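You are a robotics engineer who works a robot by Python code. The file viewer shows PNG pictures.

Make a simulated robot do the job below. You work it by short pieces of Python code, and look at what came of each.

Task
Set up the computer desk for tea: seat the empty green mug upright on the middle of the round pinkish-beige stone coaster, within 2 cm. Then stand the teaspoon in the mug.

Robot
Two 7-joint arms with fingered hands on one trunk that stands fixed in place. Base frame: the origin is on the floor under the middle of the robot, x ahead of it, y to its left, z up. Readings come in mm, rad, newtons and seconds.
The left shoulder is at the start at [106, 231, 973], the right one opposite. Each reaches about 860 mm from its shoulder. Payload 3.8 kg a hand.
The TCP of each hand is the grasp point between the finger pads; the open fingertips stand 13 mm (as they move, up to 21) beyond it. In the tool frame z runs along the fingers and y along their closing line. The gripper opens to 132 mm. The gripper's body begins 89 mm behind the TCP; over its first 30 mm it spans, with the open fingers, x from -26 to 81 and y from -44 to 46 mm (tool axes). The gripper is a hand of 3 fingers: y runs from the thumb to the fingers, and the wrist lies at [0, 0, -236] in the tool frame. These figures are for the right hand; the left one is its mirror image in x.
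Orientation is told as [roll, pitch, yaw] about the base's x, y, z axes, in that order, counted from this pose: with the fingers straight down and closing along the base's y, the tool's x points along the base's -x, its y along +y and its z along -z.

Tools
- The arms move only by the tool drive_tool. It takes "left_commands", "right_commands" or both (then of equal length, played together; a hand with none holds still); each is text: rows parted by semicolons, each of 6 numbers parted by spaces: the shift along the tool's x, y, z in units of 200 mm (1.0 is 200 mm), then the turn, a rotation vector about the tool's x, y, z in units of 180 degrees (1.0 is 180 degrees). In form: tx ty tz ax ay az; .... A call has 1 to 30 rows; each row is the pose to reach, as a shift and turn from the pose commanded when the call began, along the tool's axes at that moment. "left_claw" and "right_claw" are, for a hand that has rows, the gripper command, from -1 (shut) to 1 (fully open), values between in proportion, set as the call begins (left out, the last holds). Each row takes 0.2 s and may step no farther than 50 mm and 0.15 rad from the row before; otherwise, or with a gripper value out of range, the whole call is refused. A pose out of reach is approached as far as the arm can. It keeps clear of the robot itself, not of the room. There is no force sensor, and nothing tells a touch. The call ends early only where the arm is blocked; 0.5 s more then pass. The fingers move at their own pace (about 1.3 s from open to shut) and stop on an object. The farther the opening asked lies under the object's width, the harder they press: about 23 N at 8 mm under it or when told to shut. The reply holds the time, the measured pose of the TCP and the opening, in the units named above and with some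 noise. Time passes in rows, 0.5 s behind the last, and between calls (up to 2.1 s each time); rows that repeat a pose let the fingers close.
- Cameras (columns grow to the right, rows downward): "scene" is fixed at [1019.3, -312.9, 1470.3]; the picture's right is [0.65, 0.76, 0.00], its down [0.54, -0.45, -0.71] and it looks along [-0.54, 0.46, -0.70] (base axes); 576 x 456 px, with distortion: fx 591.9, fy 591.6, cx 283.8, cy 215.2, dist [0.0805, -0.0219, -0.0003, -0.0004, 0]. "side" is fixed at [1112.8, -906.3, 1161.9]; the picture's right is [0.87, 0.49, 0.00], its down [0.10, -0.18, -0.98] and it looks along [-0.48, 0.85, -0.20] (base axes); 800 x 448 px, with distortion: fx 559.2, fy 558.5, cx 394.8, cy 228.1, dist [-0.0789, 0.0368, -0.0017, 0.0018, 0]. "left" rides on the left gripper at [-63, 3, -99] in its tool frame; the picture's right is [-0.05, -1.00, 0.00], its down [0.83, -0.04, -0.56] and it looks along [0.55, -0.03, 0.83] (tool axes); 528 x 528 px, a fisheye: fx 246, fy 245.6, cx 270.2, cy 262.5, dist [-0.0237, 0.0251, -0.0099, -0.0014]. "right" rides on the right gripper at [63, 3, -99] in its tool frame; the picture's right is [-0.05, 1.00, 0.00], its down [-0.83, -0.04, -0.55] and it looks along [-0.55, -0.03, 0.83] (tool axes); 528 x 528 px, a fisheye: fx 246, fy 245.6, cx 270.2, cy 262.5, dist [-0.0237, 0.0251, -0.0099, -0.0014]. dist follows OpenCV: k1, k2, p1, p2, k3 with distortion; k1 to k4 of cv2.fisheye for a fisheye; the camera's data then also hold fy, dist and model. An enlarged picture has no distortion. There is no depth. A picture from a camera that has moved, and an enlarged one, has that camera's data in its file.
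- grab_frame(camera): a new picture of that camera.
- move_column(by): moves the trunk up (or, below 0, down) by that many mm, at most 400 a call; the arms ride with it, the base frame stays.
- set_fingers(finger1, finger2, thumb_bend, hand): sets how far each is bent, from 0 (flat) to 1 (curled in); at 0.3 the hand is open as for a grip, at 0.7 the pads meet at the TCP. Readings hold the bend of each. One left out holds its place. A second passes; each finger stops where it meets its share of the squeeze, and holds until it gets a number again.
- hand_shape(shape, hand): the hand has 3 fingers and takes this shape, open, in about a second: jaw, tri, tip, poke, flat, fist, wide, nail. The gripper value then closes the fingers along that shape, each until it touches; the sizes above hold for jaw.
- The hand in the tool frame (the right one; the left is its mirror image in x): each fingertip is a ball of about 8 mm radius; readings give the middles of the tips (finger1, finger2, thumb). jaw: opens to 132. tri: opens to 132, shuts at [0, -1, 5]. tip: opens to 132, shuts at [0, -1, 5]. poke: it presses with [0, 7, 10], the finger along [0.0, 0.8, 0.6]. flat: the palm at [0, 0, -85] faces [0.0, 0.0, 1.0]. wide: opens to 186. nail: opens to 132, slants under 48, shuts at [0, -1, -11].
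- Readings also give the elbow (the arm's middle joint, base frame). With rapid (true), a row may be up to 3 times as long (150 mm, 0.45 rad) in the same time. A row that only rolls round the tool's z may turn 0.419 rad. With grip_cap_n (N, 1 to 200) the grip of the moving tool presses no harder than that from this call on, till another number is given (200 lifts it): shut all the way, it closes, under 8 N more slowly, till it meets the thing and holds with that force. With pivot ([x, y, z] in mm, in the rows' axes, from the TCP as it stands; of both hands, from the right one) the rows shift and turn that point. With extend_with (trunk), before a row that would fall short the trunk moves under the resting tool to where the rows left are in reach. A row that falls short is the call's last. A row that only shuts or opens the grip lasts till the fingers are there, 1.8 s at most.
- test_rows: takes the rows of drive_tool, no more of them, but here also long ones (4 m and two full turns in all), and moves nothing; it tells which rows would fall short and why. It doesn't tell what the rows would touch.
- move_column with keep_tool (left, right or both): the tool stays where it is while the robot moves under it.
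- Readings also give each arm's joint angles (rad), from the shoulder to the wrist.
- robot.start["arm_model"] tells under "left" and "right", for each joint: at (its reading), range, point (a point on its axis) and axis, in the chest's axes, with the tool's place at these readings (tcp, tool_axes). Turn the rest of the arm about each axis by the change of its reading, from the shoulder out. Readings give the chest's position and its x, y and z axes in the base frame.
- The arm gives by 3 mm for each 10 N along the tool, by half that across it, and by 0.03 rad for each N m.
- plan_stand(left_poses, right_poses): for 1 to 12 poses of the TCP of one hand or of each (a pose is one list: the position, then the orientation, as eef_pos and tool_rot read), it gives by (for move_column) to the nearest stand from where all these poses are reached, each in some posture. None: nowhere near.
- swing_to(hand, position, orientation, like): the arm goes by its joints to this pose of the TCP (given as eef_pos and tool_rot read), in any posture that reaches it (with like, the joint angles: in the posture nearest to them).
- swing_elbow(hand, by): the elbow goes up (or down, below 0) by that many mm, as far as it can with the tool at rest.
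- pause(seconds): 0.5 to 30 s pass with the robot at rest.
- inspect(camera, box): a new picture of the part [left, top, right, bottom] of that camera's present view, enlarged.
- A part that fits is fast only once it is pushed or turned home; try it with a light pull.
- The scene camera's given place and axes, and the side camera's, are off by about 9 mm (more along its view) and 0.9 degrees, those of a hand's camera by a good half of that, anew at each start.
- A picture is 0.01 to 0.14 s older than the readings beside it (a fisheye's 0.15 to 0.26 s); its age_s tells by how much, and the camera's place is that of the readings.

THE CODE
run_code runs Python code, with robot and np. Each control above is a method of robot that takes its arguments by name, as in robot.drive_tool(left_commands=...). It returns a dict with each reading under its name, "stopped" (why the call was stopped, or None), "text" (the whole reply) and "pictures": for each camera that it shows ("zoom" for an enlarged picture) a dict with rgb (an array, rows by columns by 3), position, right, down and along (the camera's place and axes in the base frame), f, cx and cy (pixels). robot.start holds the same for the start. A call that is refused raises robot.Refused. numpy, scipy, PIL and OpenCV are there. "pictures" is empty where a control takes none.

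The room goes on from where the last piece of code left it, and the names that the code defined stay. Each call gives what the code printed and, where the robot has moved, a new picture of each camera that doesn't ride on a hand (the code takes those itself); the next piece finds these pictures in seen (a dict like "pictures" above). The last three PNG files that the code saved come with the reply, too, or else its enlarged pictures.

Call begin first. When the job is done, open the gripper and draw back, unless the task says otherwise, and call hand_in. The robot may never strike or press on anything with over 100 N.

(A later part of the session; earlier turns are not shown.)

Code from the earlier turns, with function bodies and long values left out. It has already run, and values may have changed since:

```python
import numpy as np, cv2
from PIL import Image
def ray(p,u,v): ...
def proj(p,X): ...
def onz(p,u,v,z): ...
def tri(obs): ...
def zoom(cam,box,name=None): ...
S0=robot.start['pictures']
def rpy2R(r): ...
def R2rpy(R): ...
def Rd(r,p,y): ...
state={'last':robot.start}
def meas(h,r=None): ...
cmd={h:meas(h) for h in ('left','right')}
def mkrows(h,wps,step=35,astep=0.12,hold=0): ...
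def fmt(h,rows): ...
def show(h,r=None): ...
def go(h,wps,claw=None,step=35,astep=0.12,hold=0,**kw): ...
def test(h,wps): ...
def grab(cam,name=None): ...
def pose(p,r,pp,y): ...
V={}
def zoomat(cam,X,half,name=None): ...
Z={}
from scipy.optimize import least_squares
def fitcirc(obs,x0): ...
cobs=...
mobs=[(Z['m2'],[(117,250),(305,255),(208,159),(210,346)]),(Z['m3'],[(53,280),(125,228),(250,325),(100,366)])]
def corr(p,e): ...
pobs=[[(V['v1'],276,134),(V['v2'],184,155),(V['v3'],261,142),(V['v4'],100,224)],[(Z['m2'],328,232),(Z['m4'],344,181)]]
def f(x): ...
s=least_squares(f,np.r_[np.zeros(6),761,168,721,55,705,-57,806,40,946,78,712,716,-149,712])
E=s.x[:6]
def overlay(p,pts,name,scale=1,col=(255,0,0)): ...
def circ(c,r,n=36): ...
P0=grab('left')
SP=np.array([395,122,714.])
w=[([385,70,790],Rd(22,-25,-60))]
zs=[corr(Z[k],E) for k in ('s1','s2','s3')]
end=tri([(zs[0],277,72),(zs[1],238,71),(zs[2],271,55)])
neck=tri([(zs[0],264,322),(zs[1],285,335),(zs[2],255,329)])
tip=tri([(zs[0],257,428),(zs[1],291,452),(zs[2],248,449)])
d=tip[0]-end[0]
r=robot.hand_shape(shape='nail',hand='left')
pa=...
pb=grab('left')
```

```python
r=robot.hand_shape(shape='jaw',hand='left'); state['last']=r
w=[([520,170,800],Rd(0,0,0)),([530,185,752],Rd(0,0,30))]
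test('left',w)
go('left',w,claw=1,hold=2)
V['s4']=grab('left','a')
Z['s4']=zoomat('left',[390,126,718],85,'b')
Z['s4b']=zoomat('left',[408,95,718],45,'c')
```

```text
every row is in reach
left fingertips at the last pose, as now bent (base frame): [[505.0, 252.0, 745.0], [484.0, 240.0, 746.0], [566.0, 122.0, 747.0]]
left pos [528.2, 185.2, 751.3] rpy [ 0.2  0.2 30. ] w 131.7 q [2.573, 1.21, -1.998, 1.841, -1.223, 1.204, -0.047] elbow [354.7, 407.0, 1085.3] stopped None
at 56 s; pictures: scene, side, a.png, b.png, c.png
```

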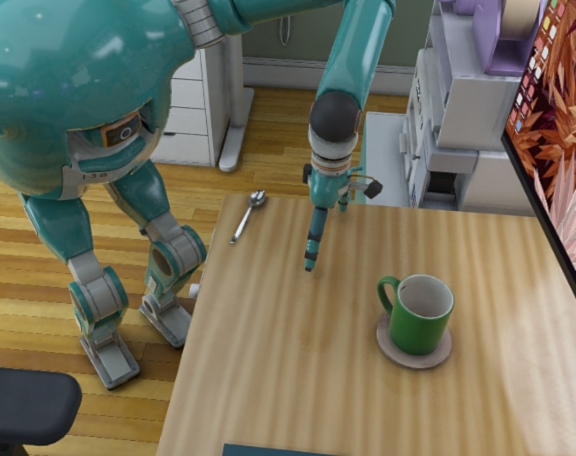

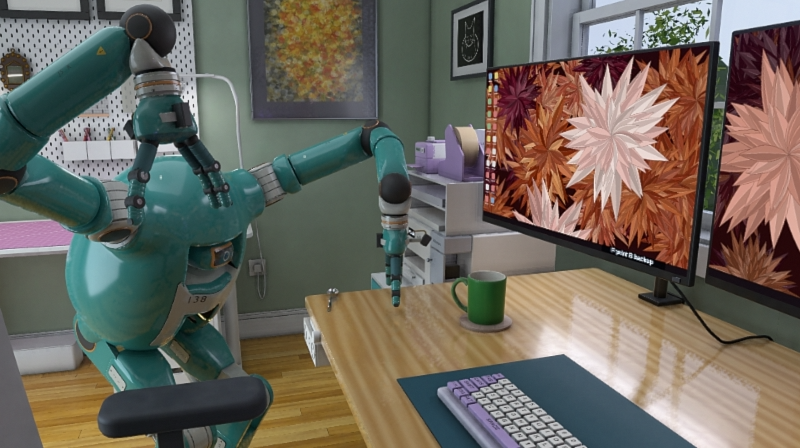

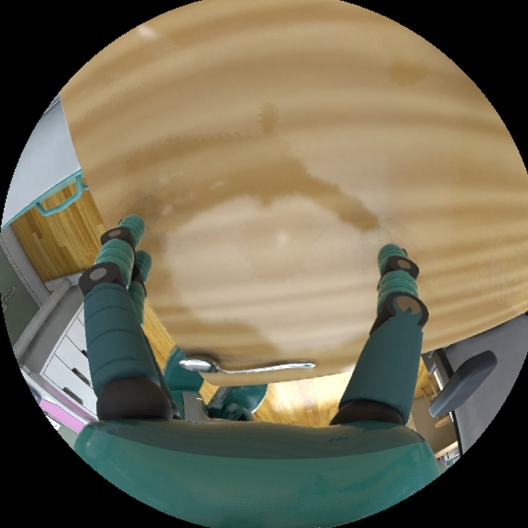

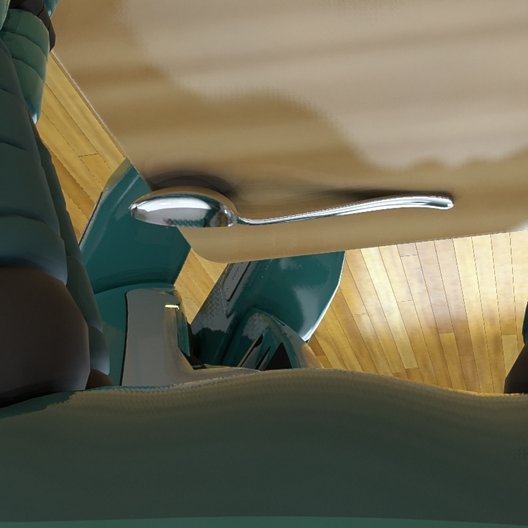

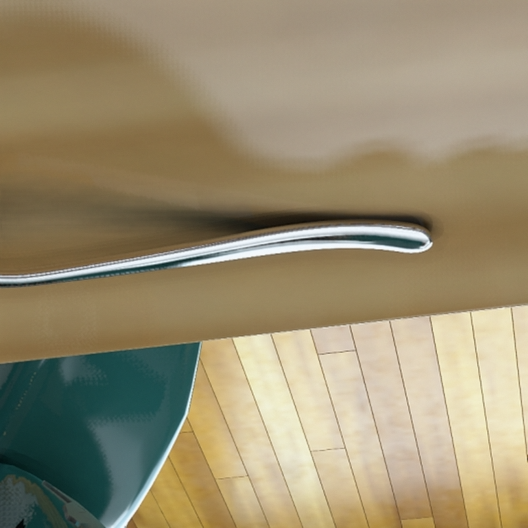

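```python
z4=corr(Z['s4'],E); z4b=corr(Z['s4b'],E)
end=tri([(zs[0],277,72),(zs[1],238,71),(zs[2],271,55),(z4b,432,243)])
neck=tri([(zs[0],264,322),(zs[1],285,335),(zs[2],255,329),(z4,240,220)])
tip=tri([(zs[0],257,428),(zs[1],291,452),(zs[2],248,449),(z4,130,209)])
print(end,neck,tip)
e0=end[0]; u=tip[0]-e0; u[2]=0; u/=np.linalg.norm(u); n=np.array([u[1],-u[0],0])
print(u,n)
def onplane(p,a,b):
    o,d=ray(p,a,b); X=o+d*((e0-o)@n)/(d@n); return round((X-e0)@u,1),round(X[2],1)
for a,b in ((425,241),(400,237),(375,235),(350,234),(325,235),(300,237),(275,240),(250,244),(200,254),(150,262),(100,270),(50,277),(5,280)):
    print(onplane(z4b,a,b))
print('bowl bottom',onplane(z4,190,187))
im=np.array(Image.open('c.png'))[180:320][::-1]
Image.fromarray(cv2.resize(im,None,fx=2.5,fy=2.5,interpolation=cv2.INTER_CUBIC)).save('a.png')
```

```text
(array([425.217,  65.81 , 724.066]), [2.3, 2.7, 1.6, 3.8]) (array([380.941, 142.115, 735.034]), [1.8, 2.8, 1.5, 3.6]) (array([358.996, 181.034, 732.137]), [2.0, 3.4, 1.1, 3.4])
[-0.498  0.867  0.   ] [0.867 0.498 0.   ]
(np.float64(-2.3), np.float64(724.7))
(np.float64(2.6), np.float64(724.0))
(np.float64(7.5), np.float64(723.8))
(np.float64(12.5), np.float64(723.7))
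(np.float64(17.5), np.float64(724.1))
(np.float64(22.6), np.float64(724.7))
(np.float64(27.5), np.float64(725.6))
(np.float64(32.5), np.float64(726.6))
(np.float64(42.3), np.float64(729.0))
(np.float64(51.9), np.float64(731.0))
(np.float64(61.3), np.float64(732.9))
(np.float64(70.6), np.float64(734.6))
(np.float64(78.9), np.float64(735.5))
bowl bottom (np.float64(107.9), np.float64(721.4))
at 56 s; pictures: a.png
```

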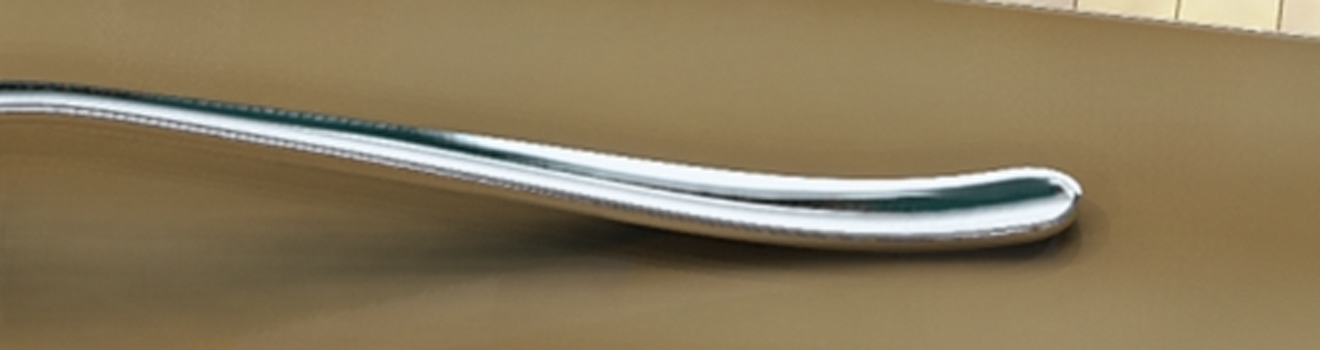

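```python
mobs2=mobs+[(P0,[(166.5,232),(364,232),(265,137),(265,331)])]
pobs2=pobs+[[(Z['s1'],277,72),(Z['s2'],238,71),(Z['s3'],271,55),(Z['s4b'],432,243)],
 [(Z['s1'],264,322),(Z['s2'],285,335),(Z['s3'],255,329),(Z['s4'],240,220)],
 [(Z['s1'],257,428),(Z['s2'],291,452),(Z['s3'],248,449),(Z['s4'],130,209)]]
keys={}
def kid(p):
    k=tuple(np.round(np.array(p['position'])/5)); 
    for kk in keys:
        if np.abs(np.array(kk)-k).max()<=1: return keys[kk]
    keys[k]=len(keys); return keys[k]
for p,_ in cobs+mobs2: kid(p)
for o in pobs2:
    for p,_,_ in o: kid(p)
NV=len(keys); NP=len(pobs2)
def f2(x):
    e=x[:6]; out=list(e[:3]/4)+list(e[3:]/0.4)
    dv=x[14+3*NP:].reshape(NV,6); out+=list((dv[:,:3]/0.7).ravel())+list((dv[:,3:]/0.15).ravel())
    for obs,c in ((cobs,x[6:10]),(mobs2,x[10:14])):
        for p,pts in obs:
            q=corr(p,e+dv[kid(p)])
            for u_,v_ in pts:
                X=onz(q,u_,v_,c[2]); out.append((np.hypot(*(X[:2]-c[:2]))-c[3])/0.5)
    for i,obs in enumerate(pobs2):
        X=x[14+3*i:17+3*i]
        for p,u_,v_ in obs:
            o,d=ray(corr(p,e+dv[kid(p)]),u_,v_); out+=list(np.cross(d,X-o)/(1.5 if i==0 else 0.7))
    out.append((x[12]-x[8]-88)/3); out.append((x[8]-x[16]-5)/1.5); out.append((x[16]-x[19])/0.5)
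    return out
x0=np.r_[s.x,424,66,718,378,144,729,355,186,724,np.zeros(6*NV)]
s2=least_squares(f2,x0)
sd=np.sqrt(np.diag(np.linalg.inv(s2.jac.T@s2.jac)))
print(s2.x[:14+3*NP],'\n',sd[:14+3*NP],np.abs(s2.fun).max(),2*s2.cost,len(s2.fun)-len(x0))
E2=s2.x[:6]
# fingertip check
pm,Rm=np.array([415.0,96.6,799.5]),Rd(-0.1,0.1,-60)
tp=[pm+Rm@np.array(t) for t in [[-12.5, 20.8, -9.8], [11.6, 20.6, -10.1], [-0.7, -21.9, -12.3]]]
im=cv2.resize(pa['rgb'],None,fx=5,fy=5,interpolation=cv2.INTER_CUBIC).copy()
for ee,col in ((np.zeros(6),(255,255,0)),(E,(255,0,0)),(E2,(255,255,255))):
    q=corr(pa,ee)
    for t in tp:
        (a,b),=proj(q,t); rr=246*8/np.linalg.norm(t-q['position'])
        cv2.circle(im,(int((a+.5)*5),int((b+.5)*5)),int(rr*5),col,1)
Image.fromarray(im[1050:1600,800:1850]).save('a.png')
```

```text
[   1.581    0.271   -5.691   -0.437    0.484   -0.04   756.985  164.227
  721.746   55.245  700.754  -60.826  810.241   40.158  940.815   72.649
  715.883  710.69  -153.995  715.887  427.468   62.411  723.402  381.872
  141.085  733.514  359.146  181.441  730.172] 
 [1.222 1.227 2.595 0.211 0.214 0.289 1.344 1.258 2.967 0.403 1.    1.051
 2.624 0.272 2.654 1.883 3.254 1.466 1.861 3.291 1.045 1.605 1.754 1.097
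 0.982 1.719 1.297 0.924 1.75 ] 1.4226870583959161 28.348970251844843 64
at 56 s; pictures: a.png
```

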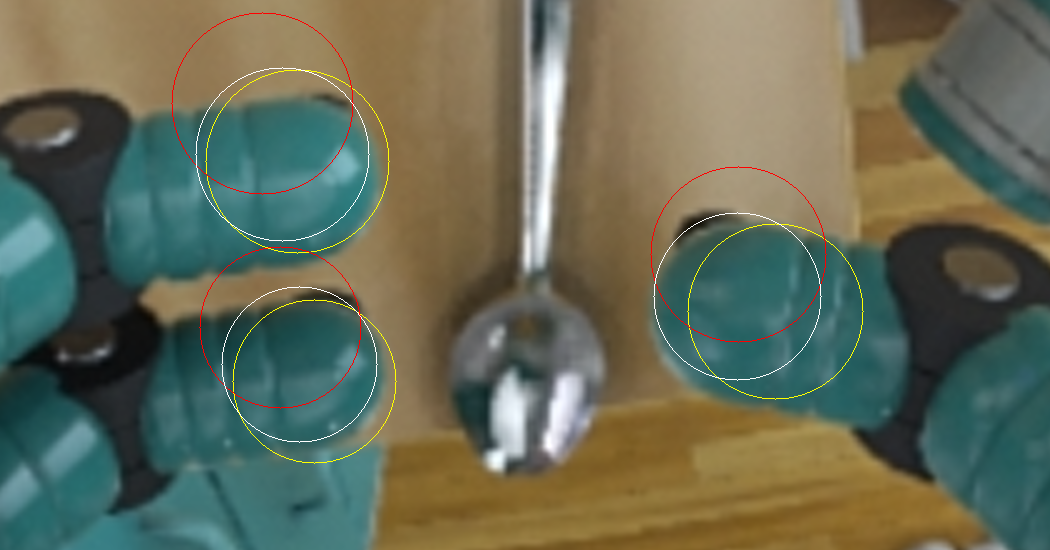

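```python
pm4,Rm4=meas('left'); p4=grab('left')
tp4=[pm4+Rm4@np.array(t) for t in [[-12,74,5],[12,74,5],[0,-75,4]]]
fobs=[(pa,tp[0],218.1,245.9),(pa,tp[1],220.5,285.1),(pa,tp[2],307.1,271.1),(p4,tp4[0],132,227.5),(p4,tp4[1],141,261),(p4,tp4[2],389,256)]
def f3(x):
    out=f2(x)
    for p,X,a,b in fobs:
        o,d=ray(corr(p,x[:6]),a,b); out+=list(np.cross(d,X-o)/0.7)
    return out
s3=least_squares(f3,s2.x)
sd=np.sqrt(np.diag(np.linalg.inv(s3.jac.T@s3.jac)))
print(s3.x[:14+3*NP],'\n',sd[:14+3*NP],np.abs(s3.fun).max(),2*s3.cost)
E3=s3.x[:6]
im=cv2.resize(p4['rgb'],None,fx=4,fy=4,interpolation=cv2.INTER_CUBIC).copy()
q=corr(p4,E3)
for t in tp4:
    (a,b),=proj(q,t); rr=246*8/np.linalg.norm(t-q['position'])
    cv2.circle(im,(int((a+.5)*4),int((b+.5)*4)),int(rr*4),(255,255,255),1)
Image.fromarray(im[800:1200,380:1720]).save('a.png')
```

```text
[   1.853   -0.973   -9.37    -0.499    0.685    0.127  757.359  163.079
  725.33    55.243  700.666  -61.865  813.802   40.239  940.865   70.79
  719.448  710.119 -155.378  719.45   427.448   60.219  723.893  381.224
  140.338  733.808  358.14   181.492  730.269] 
 [0.603 0.539 0.747 0.192 0.194 0.204 1.177 1.062 2.124 0.386 0.68  0.666
 1.252 0.265 2.558 1.482 2.47  1.17  1.655 2.517 0.756 0.833 1.493 0.895
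 0.69  1.417 1.047 0.806 1.45 ] 2.690423772622361 53.95523206653605
at 56 s; pictures: a.png
```

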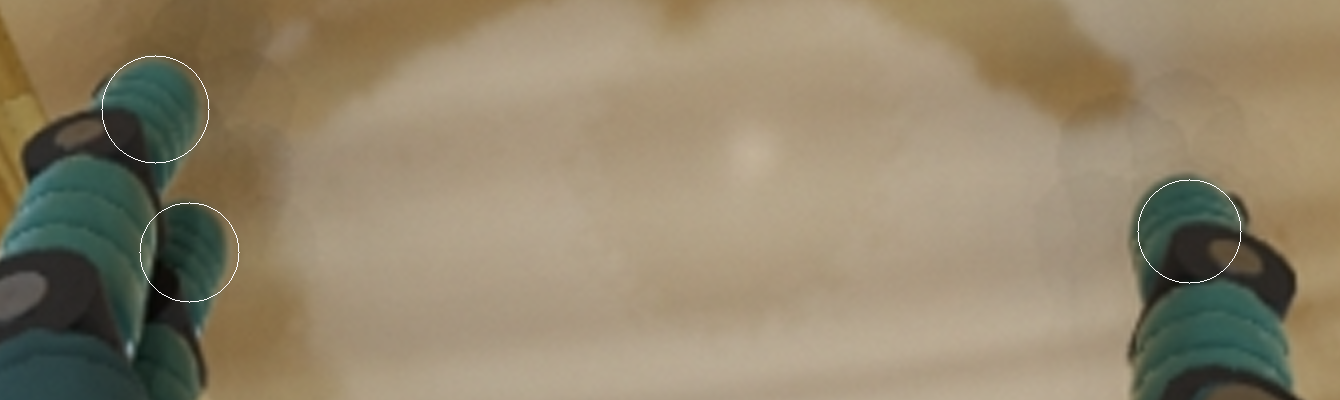

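```python
E=E3
e0=s3.x[20:23].copy(); nk=s3.x[23:26].copy(); tp_=s3.x[26:29].copy()
u=tp_-e0; u[2]=0; u/=np.linalg.norm(u); n=np.array([u[1],-u[0],0])
yaw=np.degrees(np.arctan2(-u[1],-u[0])); print(yaw)
Rs=Rd(0,0,yaw); S=e0+37*u; S[2]=0
go('left',[([520,170,800],Rd(0,0,10)),(S+[0,0,790],Rs)],hold=1)
r=robot.hand_shape(shape='nail',hand='left'); state['last']=r
go('left',[cmd['left']],claw=-0.65,hold=2)
go('left',[(S+[0,0,745],Rs)],step=12,hold=2)
print(state['last']['left_fingertips'])
def intool(X):
    pm,Rm=meas('left'); return Rm.T@(np.array(X)-pm)
p=corr(zoom('left',[170,150,370,370]),E)
overlay(p,[e0,nk,tp_,S+[0,0,725.5]],'a',2)
zoom('side',[300,265,365,320],'b');
```

```text
-60.252113699241704
left pos [408.6, 93.4, 789.1] rpy [  0.3   0.2 -60.4] w 131.7 q [2.588, 1.117, -1.744, 2.197, -1.244, 1.276, -1.107] elbow [364.4, 376.2, 1103.8] stopped None
left pos [408.9, 93.6, 789.2] rpy [  0.1   0.1 -60.2] w 22.7 q [2.588, 1.119, -1.744, 2.197, -1.243, 1.274, -1.107] elbow [363.1, 378.0, 1103.9] stopped None
left pos [409.5, 92.5, 743.6] rpy [  0.1   0.1 -60.2] w 22.6 q [2.536, 1.082, -1.808, 2.217, -1.344, 1.196, -1.061] elbow [377.7, 368.2, 1083.9] stopped None
[[-12.3, 20.1, -11.2], [11.7, 18.4, -10.5], [-0.1, -21.0, -12.5]]
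at 64 s; pictures: scene, side, a.png, b.png
```

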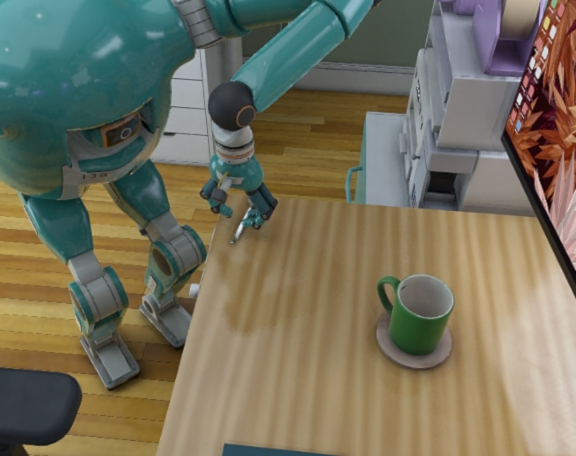

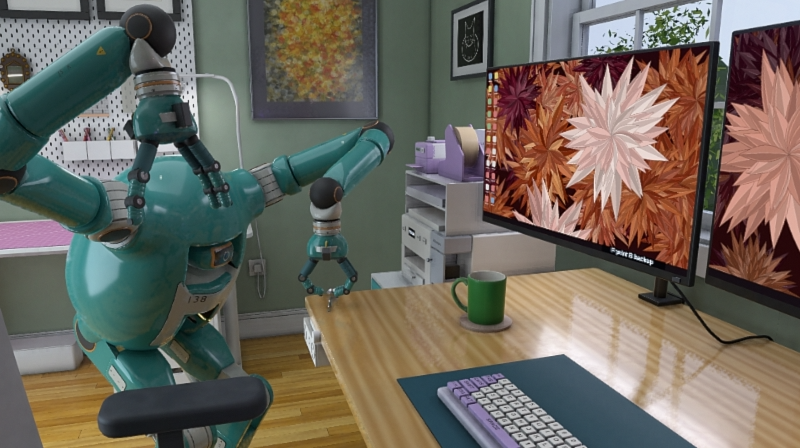

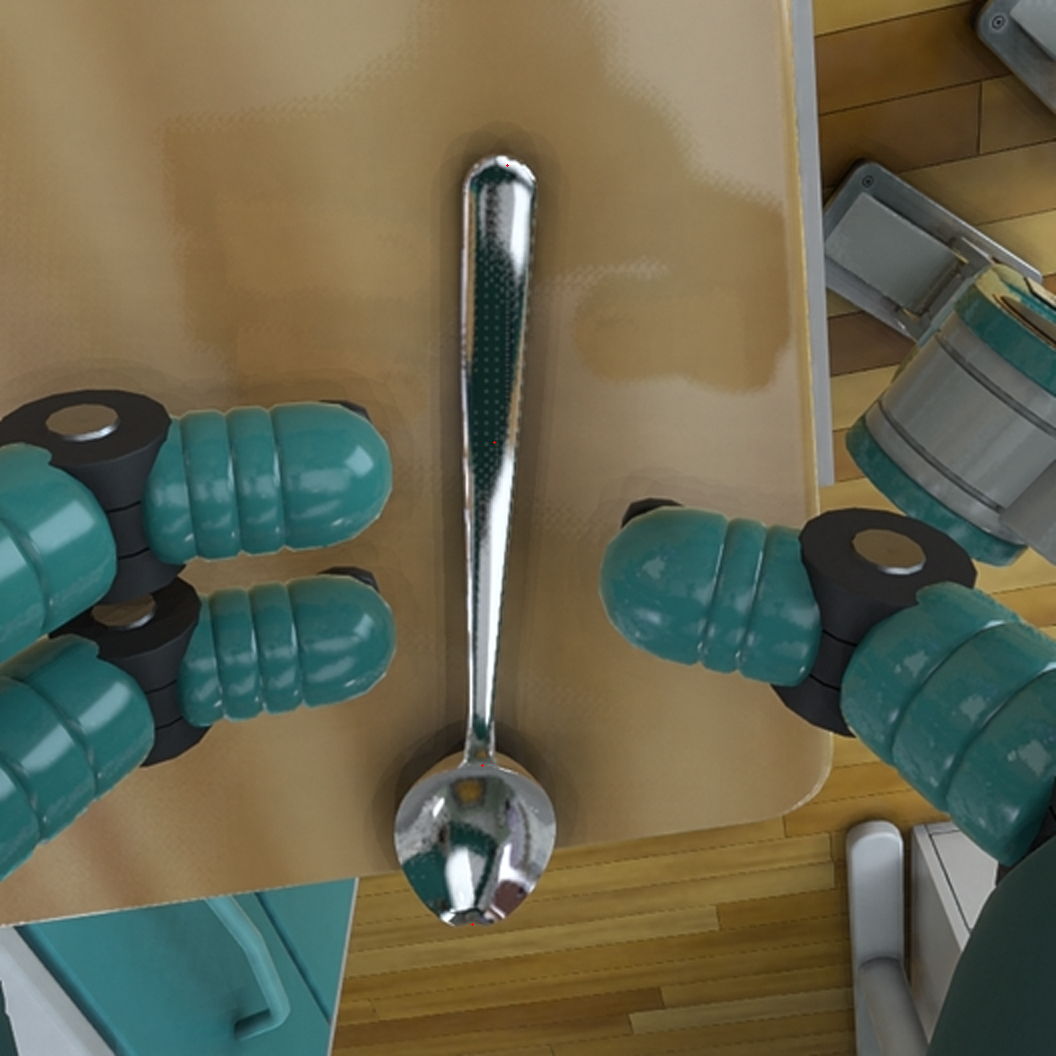

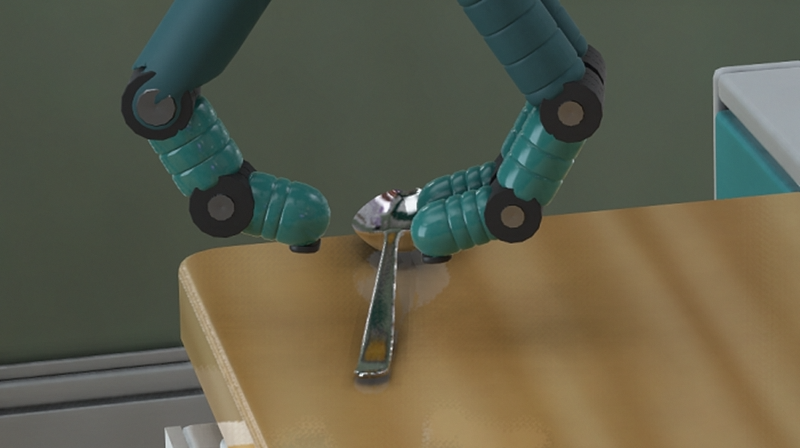

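```python
S=e0+41.5*u+1.0*n; S[2]=0
go('left',[(S+[0,0,730],Rs)],step=5,hold=1)
for z in (726,723.5,721.5,720,718.5):
    go('left',[(S+[0,0,z],Rs)],step=2,hold=1)
    print(z,state['last']['left_fingertips'])
    if meas('left')[0][2]-z>1.2 and z<722: break
p=corr(zoom('left',[170,150,370,370]),E)
overlay(p,[e0,nk,tp_,S+[0,0,726.5]],'a',2)
zoom('side',[300,275,365,320],'b');
```

```text
left pos [406.9, 96.6, 729.3] rpy [  0.1   0.1 -60.2] w 22.6 q [2.506, 1.082, -1.824, 2.231, -1.389, 1.175, -1.045] elbow [382.0, 373.9, 1078.8] stopped None
left pos [407.1, 96.1, 726.0] rpy [  0.1   0.1 -60.2] w 22.6 q [2.501, 1.075, -1.843, 2.231, -1.405, 1.157, -1.04] elbow [381.2, 371.0, 1082.3] stopped None
726 [[-12.3, 20.1, -11.2], [11.7, 18.4, -10.5], [-0.1, -21.0, -12.5]]
left pos [407.8, 97.0, 723.5] rpy [  0.2   0.1 -60.2] w 22.6 q [2.496, 1.073, -1.845, 2.231, -1.412, 1.154, -1.037] elbow [381.5, 366.4, 1076.9] stopped None
723.5 [[-12.3, 20.1, -11.2], [11.7, 18.4, -10.5], [-0.1, -21.0, -12.5]]
left pos [407.3, 97.5, 722.3] rpy [  0.1   0.1 -60.2] w 22.6 q [2.492, 1.073, -1.847, 2.229, -1.415, 1.152, -1.04] elbow [381.6, 369.1, 1077.8] stopped None
721.5 [[-12.3, 20.1, -11.2], [11.7, 18.4, -10.5], [-0.1, -21.0, -12.5]]
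left pos [409.0, 97.1, 720.7] rpy [  0.1   0.1 -60.2] w 22.6 q [2.489, 1.073, -1.847, 2.229, -1.421, 1.15, -1.038] elbow [379.9, 370.5, 1074.3] stopped None
720 [[-12.3, 20.1, -11.2], [11.7, 18.4, -10.5], [-0.1, -21.0, -12.5]]
left pos [407.7, 95.8, 718.0] rpy [  0.1   0.1 -60.2] w 22.6 q [2.485, 1.07, -1.848, 2.229, -1.424, 1.148, -1.033] elbow [383.4, 370.7, 1074.7] stopped None
718.5 [[-12.3, 20.1, -11.2], [11.7, 18.4, -10.5], [-0.1, -21.0, -12.5]]
at 69 s; pictures: scene, side, a.png, b.png
```

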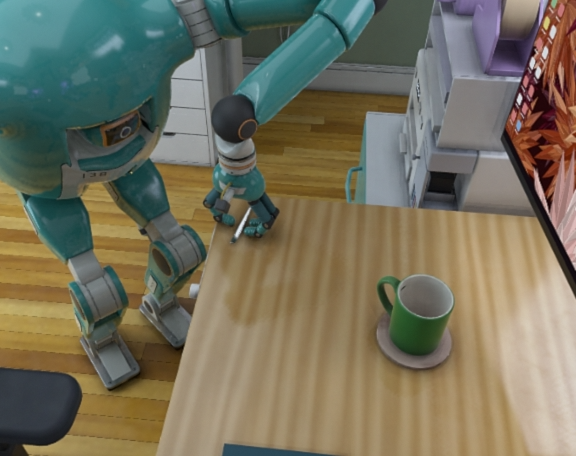

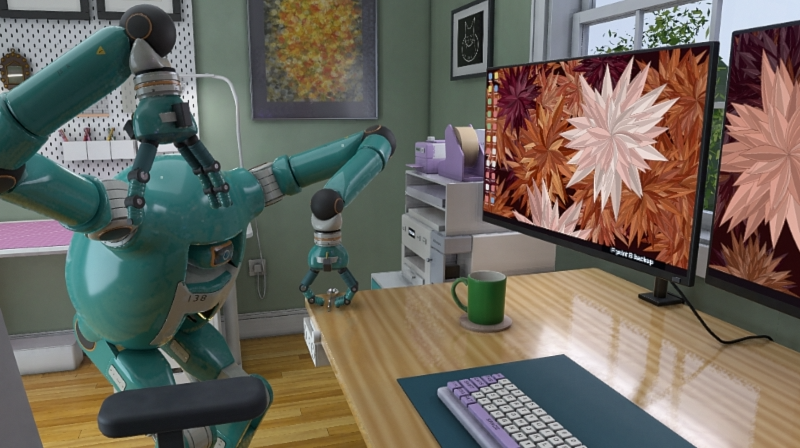

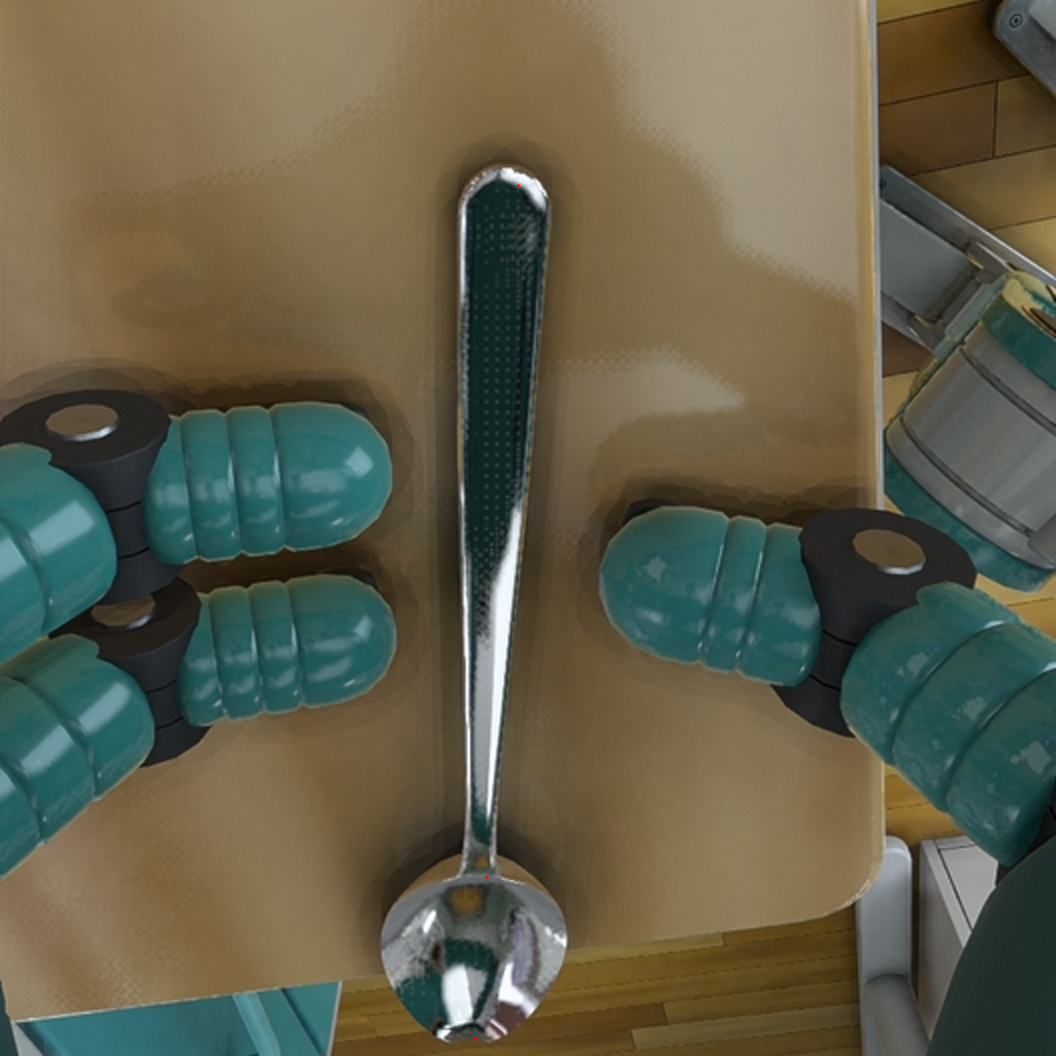

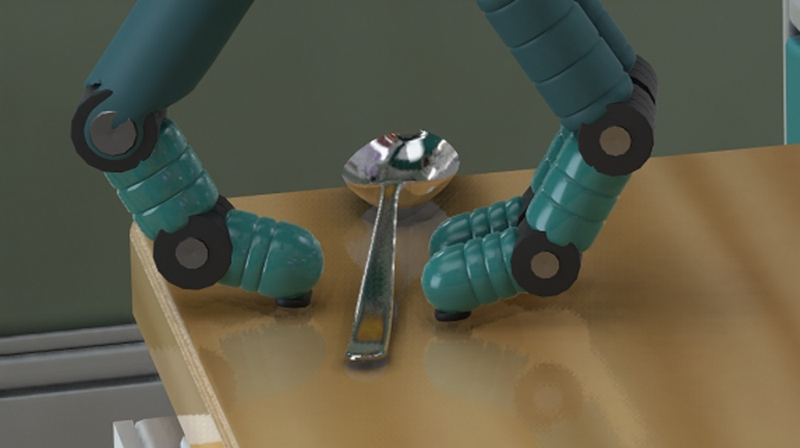

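```python
go('left',[(S+[0,0,716.5],Rs)],step=2,hold=2)
print(state['last']['left_fingertips'])
zoom('side',[310,295,350,320],'b');
```

```text
left pos [407.4, 95.9, 717.3] rpy [  0.2   0.1 -60.1] w 22.7 q [2.484, 1.066, -1.848, 2.229, -1.429, 1.147, -1.028] elbow [382.3, 368.6, 1074.5] stopped None
[[-12.3, 20.1, -11.2], [11.7, 18.4, -10.5], [-0.1, -21.0, -12.5]]
at 69 s; pictures: scene, side, b.png
```

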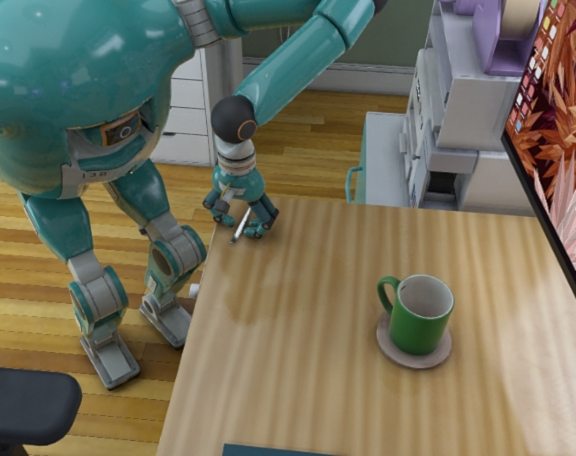

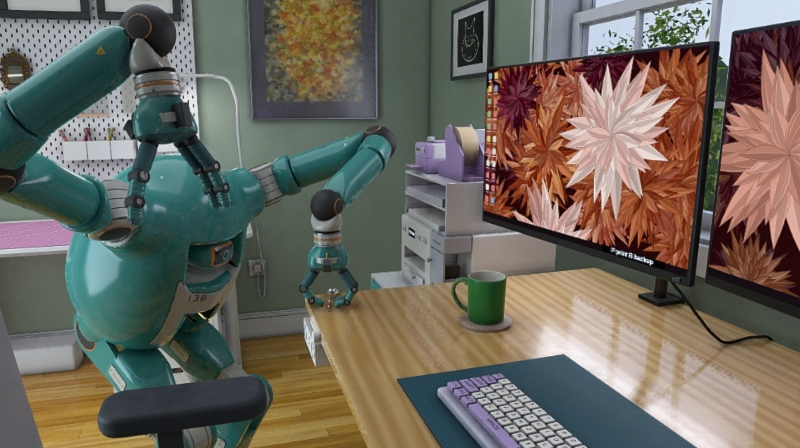

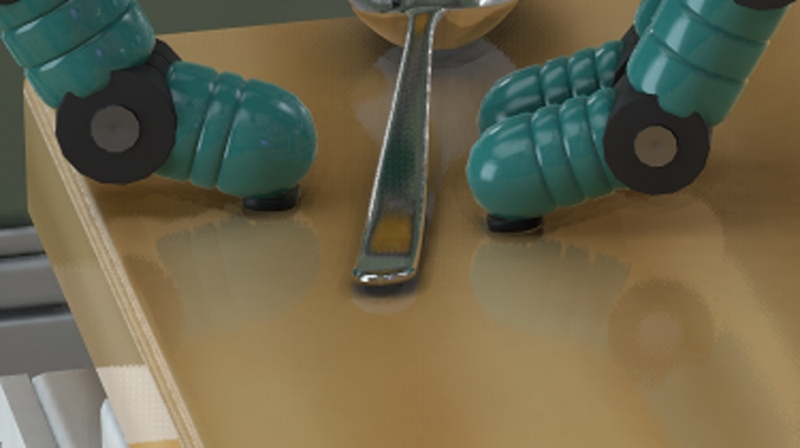

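```python
go('left',[(S+[0,0,715.7],Rs)],step=2,hold=1)
go('left',[(S+[0,0,715.7],Rs)],claw=-1,hold=5,grip_cap_n=5)
print(state['last']['left_fingertips'],state['last']['left_bend'])
zoom('left',[170,150,370,370],'a')
zoom('side',[305,283,360,320],'b');
```

```text
left pos [407.4, 95.9, 717.0] rpy [  0.2   0.1 -60.2] w 23.0 q [2.482, 1.066, -1.848, 2.229, -1.429, 1.147, -1.03] elbow [382.1, 368.1, 1074.0] stopped None
left pos [407.5, 95.9, 716.8] rpy [  0.2   0.1 -60.2] w 4.3 q [2.482, 1.066, -1.85, 2.229, -1.431, 1.147, -1.03] elbow [382.1, 368.1, 1074.0] stopped None
[[-11.7, 8.7, -12.1], [12.1, 8.6, -10.8], [-0.2, -12.1, -12.7]] [0.74, 0.75, 0.89]
at 72 s; pictures: scene, side, a.png, b.png
```

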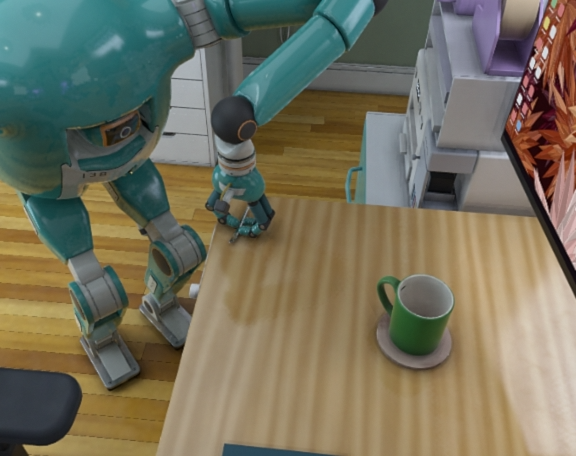

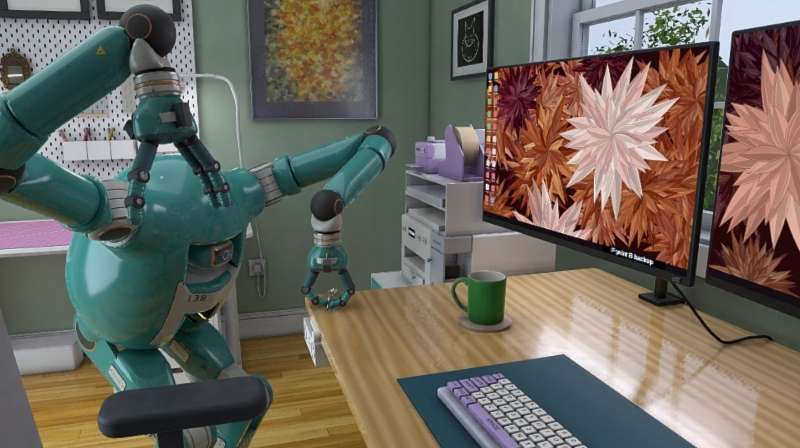

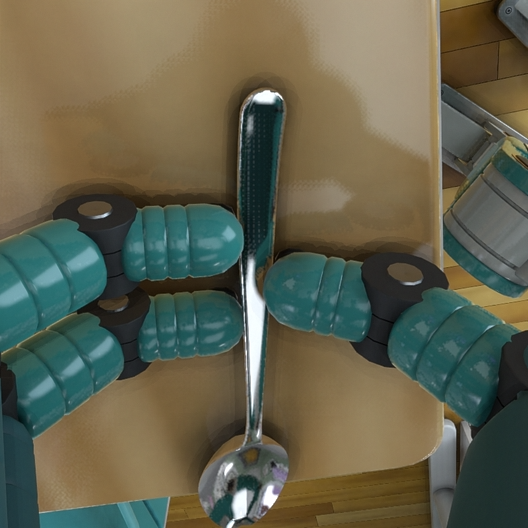

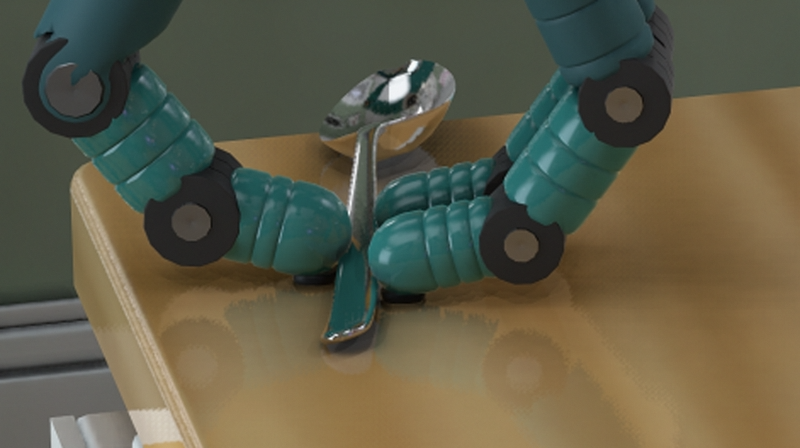

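```python
go('left',[(S+[0,0,729],Rs)],step=4,hold=4)
print(state['last']['left_fingertips'],state['last']['left_bend'])
zoom('left',[170,160,370,380],'a')
zoom('side',[303,276,363,320],'b');
```

```text
left pos [408.5, 96.4, 728.2] rpy [  0.1   0.1 -60.2] w 0.5 q [2.501, 1.082, -1.831, 2.231, -1.398, 1.168, -1.044] elbow [378.7, 367.4, 1076.6] stopped None
[[-12.4, 7.4, -12.0], [12.0, 5.8, -10.6], [-0.1, -10.8, -11.5]] [0.75, 0.76, 0.88]
at 74 s; pictures: scene, side, a.png, b.png
```

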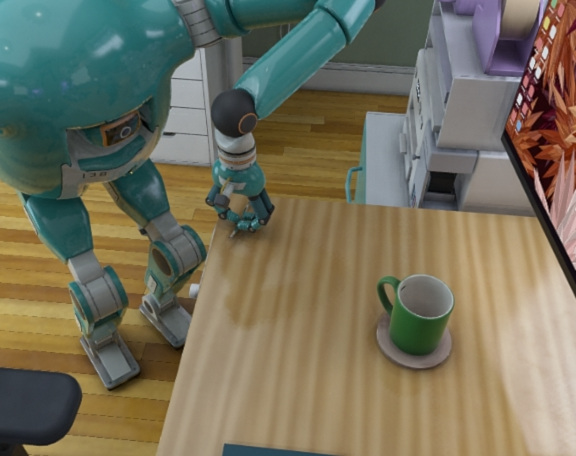

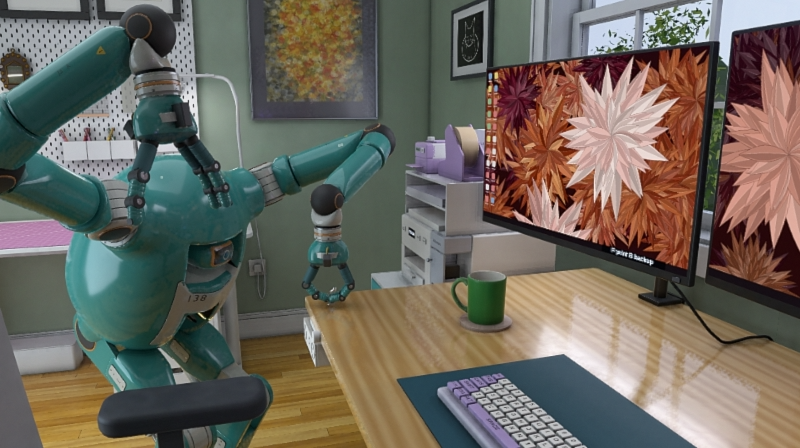

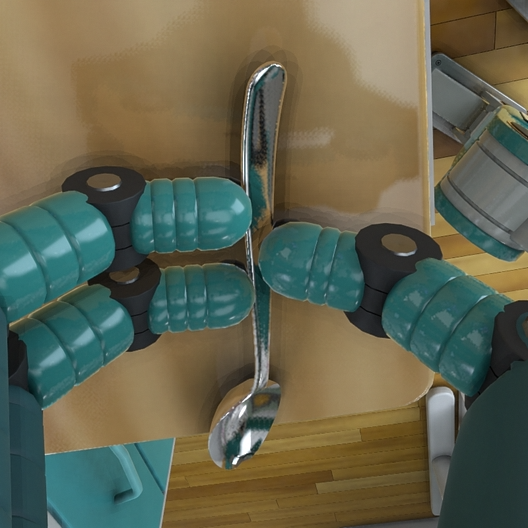

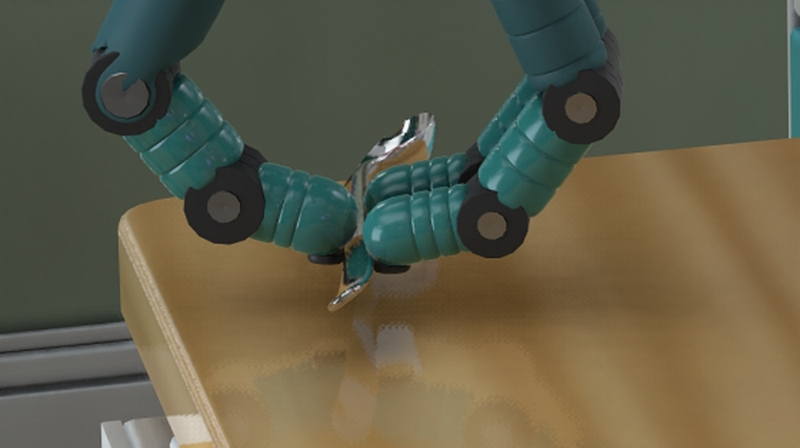

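```python
Q0=np.array(Image.open('a.png'))
S1=S+np.array([70,-25,0])
go('left',[(S1+[0,0,731],Rs)],step=10,hold=5)
print(state['last']['left_fingertips'],state['last']['left_bend'])
Q1=zoom('left',[170,160,370,380])['rgb']
state['last']=robot.pause(seconds=3)
print(state['last']['left_fingertips'],state['last']['left_bend'])
Q2=zoom('left',[170,160,370,380])['rgb']
Image.fromarray(np.hstack([Q0,Q1,Q2])).save('a.png')
zoom('side',[330,282,390,326],'b');
```

```text
left pos [477.4, 71.7, 731.9] rpy [  0.1   0.1 -60.2] w 0.0 q [2.464, 0.972, -1.806, 1.937, -1.325, 1.204, -1.236] elbow [395.9, 343.4, 1069.5] stopped None
[[-11.7, 7.0, -10.7], [12.0, 5.8, -10.6], [-0.1, -10.8, -11.5]] [0.75, 0.75, 0.88]
[[-12.9, 7.9, -11.0], [12.0, 5.8, -10.6], [-0.1, -10.8, -11.5]] [0.75, 0.75, 0.88]
at 79 s; pictures: scene, side, a.png, b.png
```

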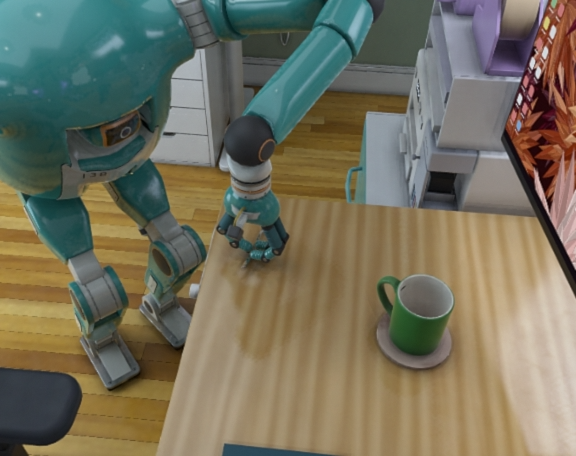

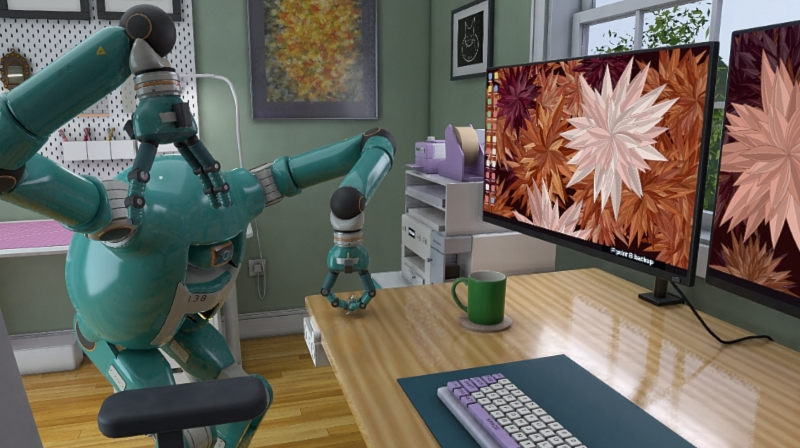

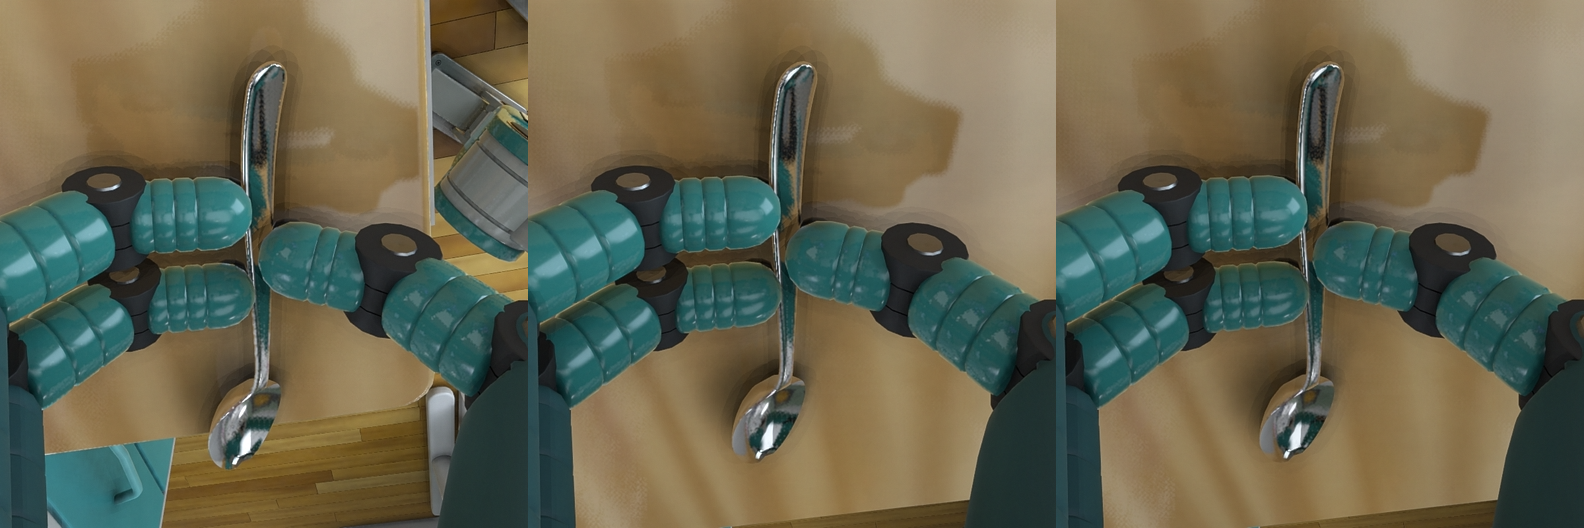

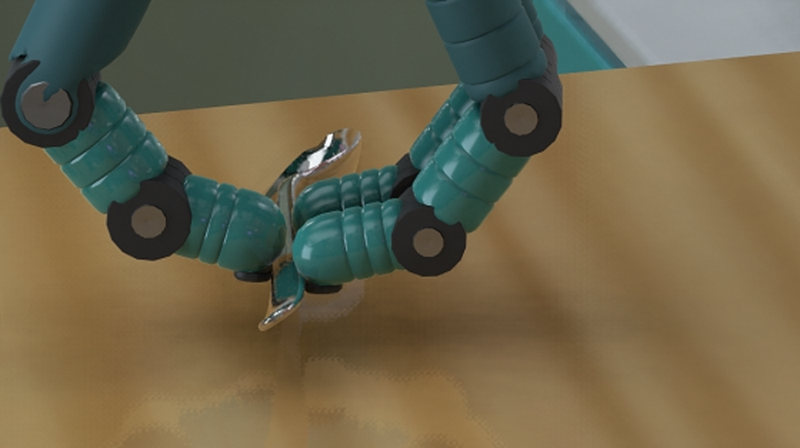

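```python
print('shelf corner',tri([(S0['scene'],451,80),(S0['side'],446,184)]))
print('monitor BR',tri([(corr(V['v3'],E),265,38),(S0['side'],693,286)]))
M2=np.array([756.5,162.3,821.5])
w=[([530,80,775],Rd(0,-25,-45)),([590,95,815],Rd(0,-52,-28)),([640,110,838],Rd(0,-78,-15))]
test('left',w+[([660,120,950],Rd(0,-78,-15)),([765,160,950],Rd(0,-78,-15)),([765,160,842],Rd(0,-78,-15))])
go('left',w[:2],step=12,astep=0.07,hold=2)
print(state['last']['left_fingertips'])
Q3=zoom('left',[170,160,370,380])['rgb']
Image.fromarray(np.hstack([Q2,Q3])).save('a.png')
```

```text
shelf corner (array([558.358, 388.257, 980.889]), [22.2, 22.2])
monitor BR (array([1116.194,   78.874,  884.883]), [3.7, 3.7])
left hand would fall short: row 6, 7 (row 6: joint 5 at its end (1 is at the shoulder); short by 19.0 mm and 0.157 rad; another posture of the arm reaches the last pose; with extend_with the robot looks for a place from which the rows are in reach)
left fingertips at the last pose, as now bent (base frame): [[759.0, 170.0, 856.0], [754.0, 169.0, 832.0], [752.0, 152.0, 844.0]]
left pos [590.2, 94.4, 816.5] rpy [ -0.2 -52.2 -27.7] w 0.0 q [2.314, 1.374, -1.702, 2.262, -2.393, 0.838, -0.218] elbow [333.0, 456.3, 1043.3] stopped None
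[[-12.9, 7.9, -11.0], [12.0, 5.8, -10.6], [-0.1, -10.8, -11.5]]
at 83 s; pictures: scene, side, a.png
```

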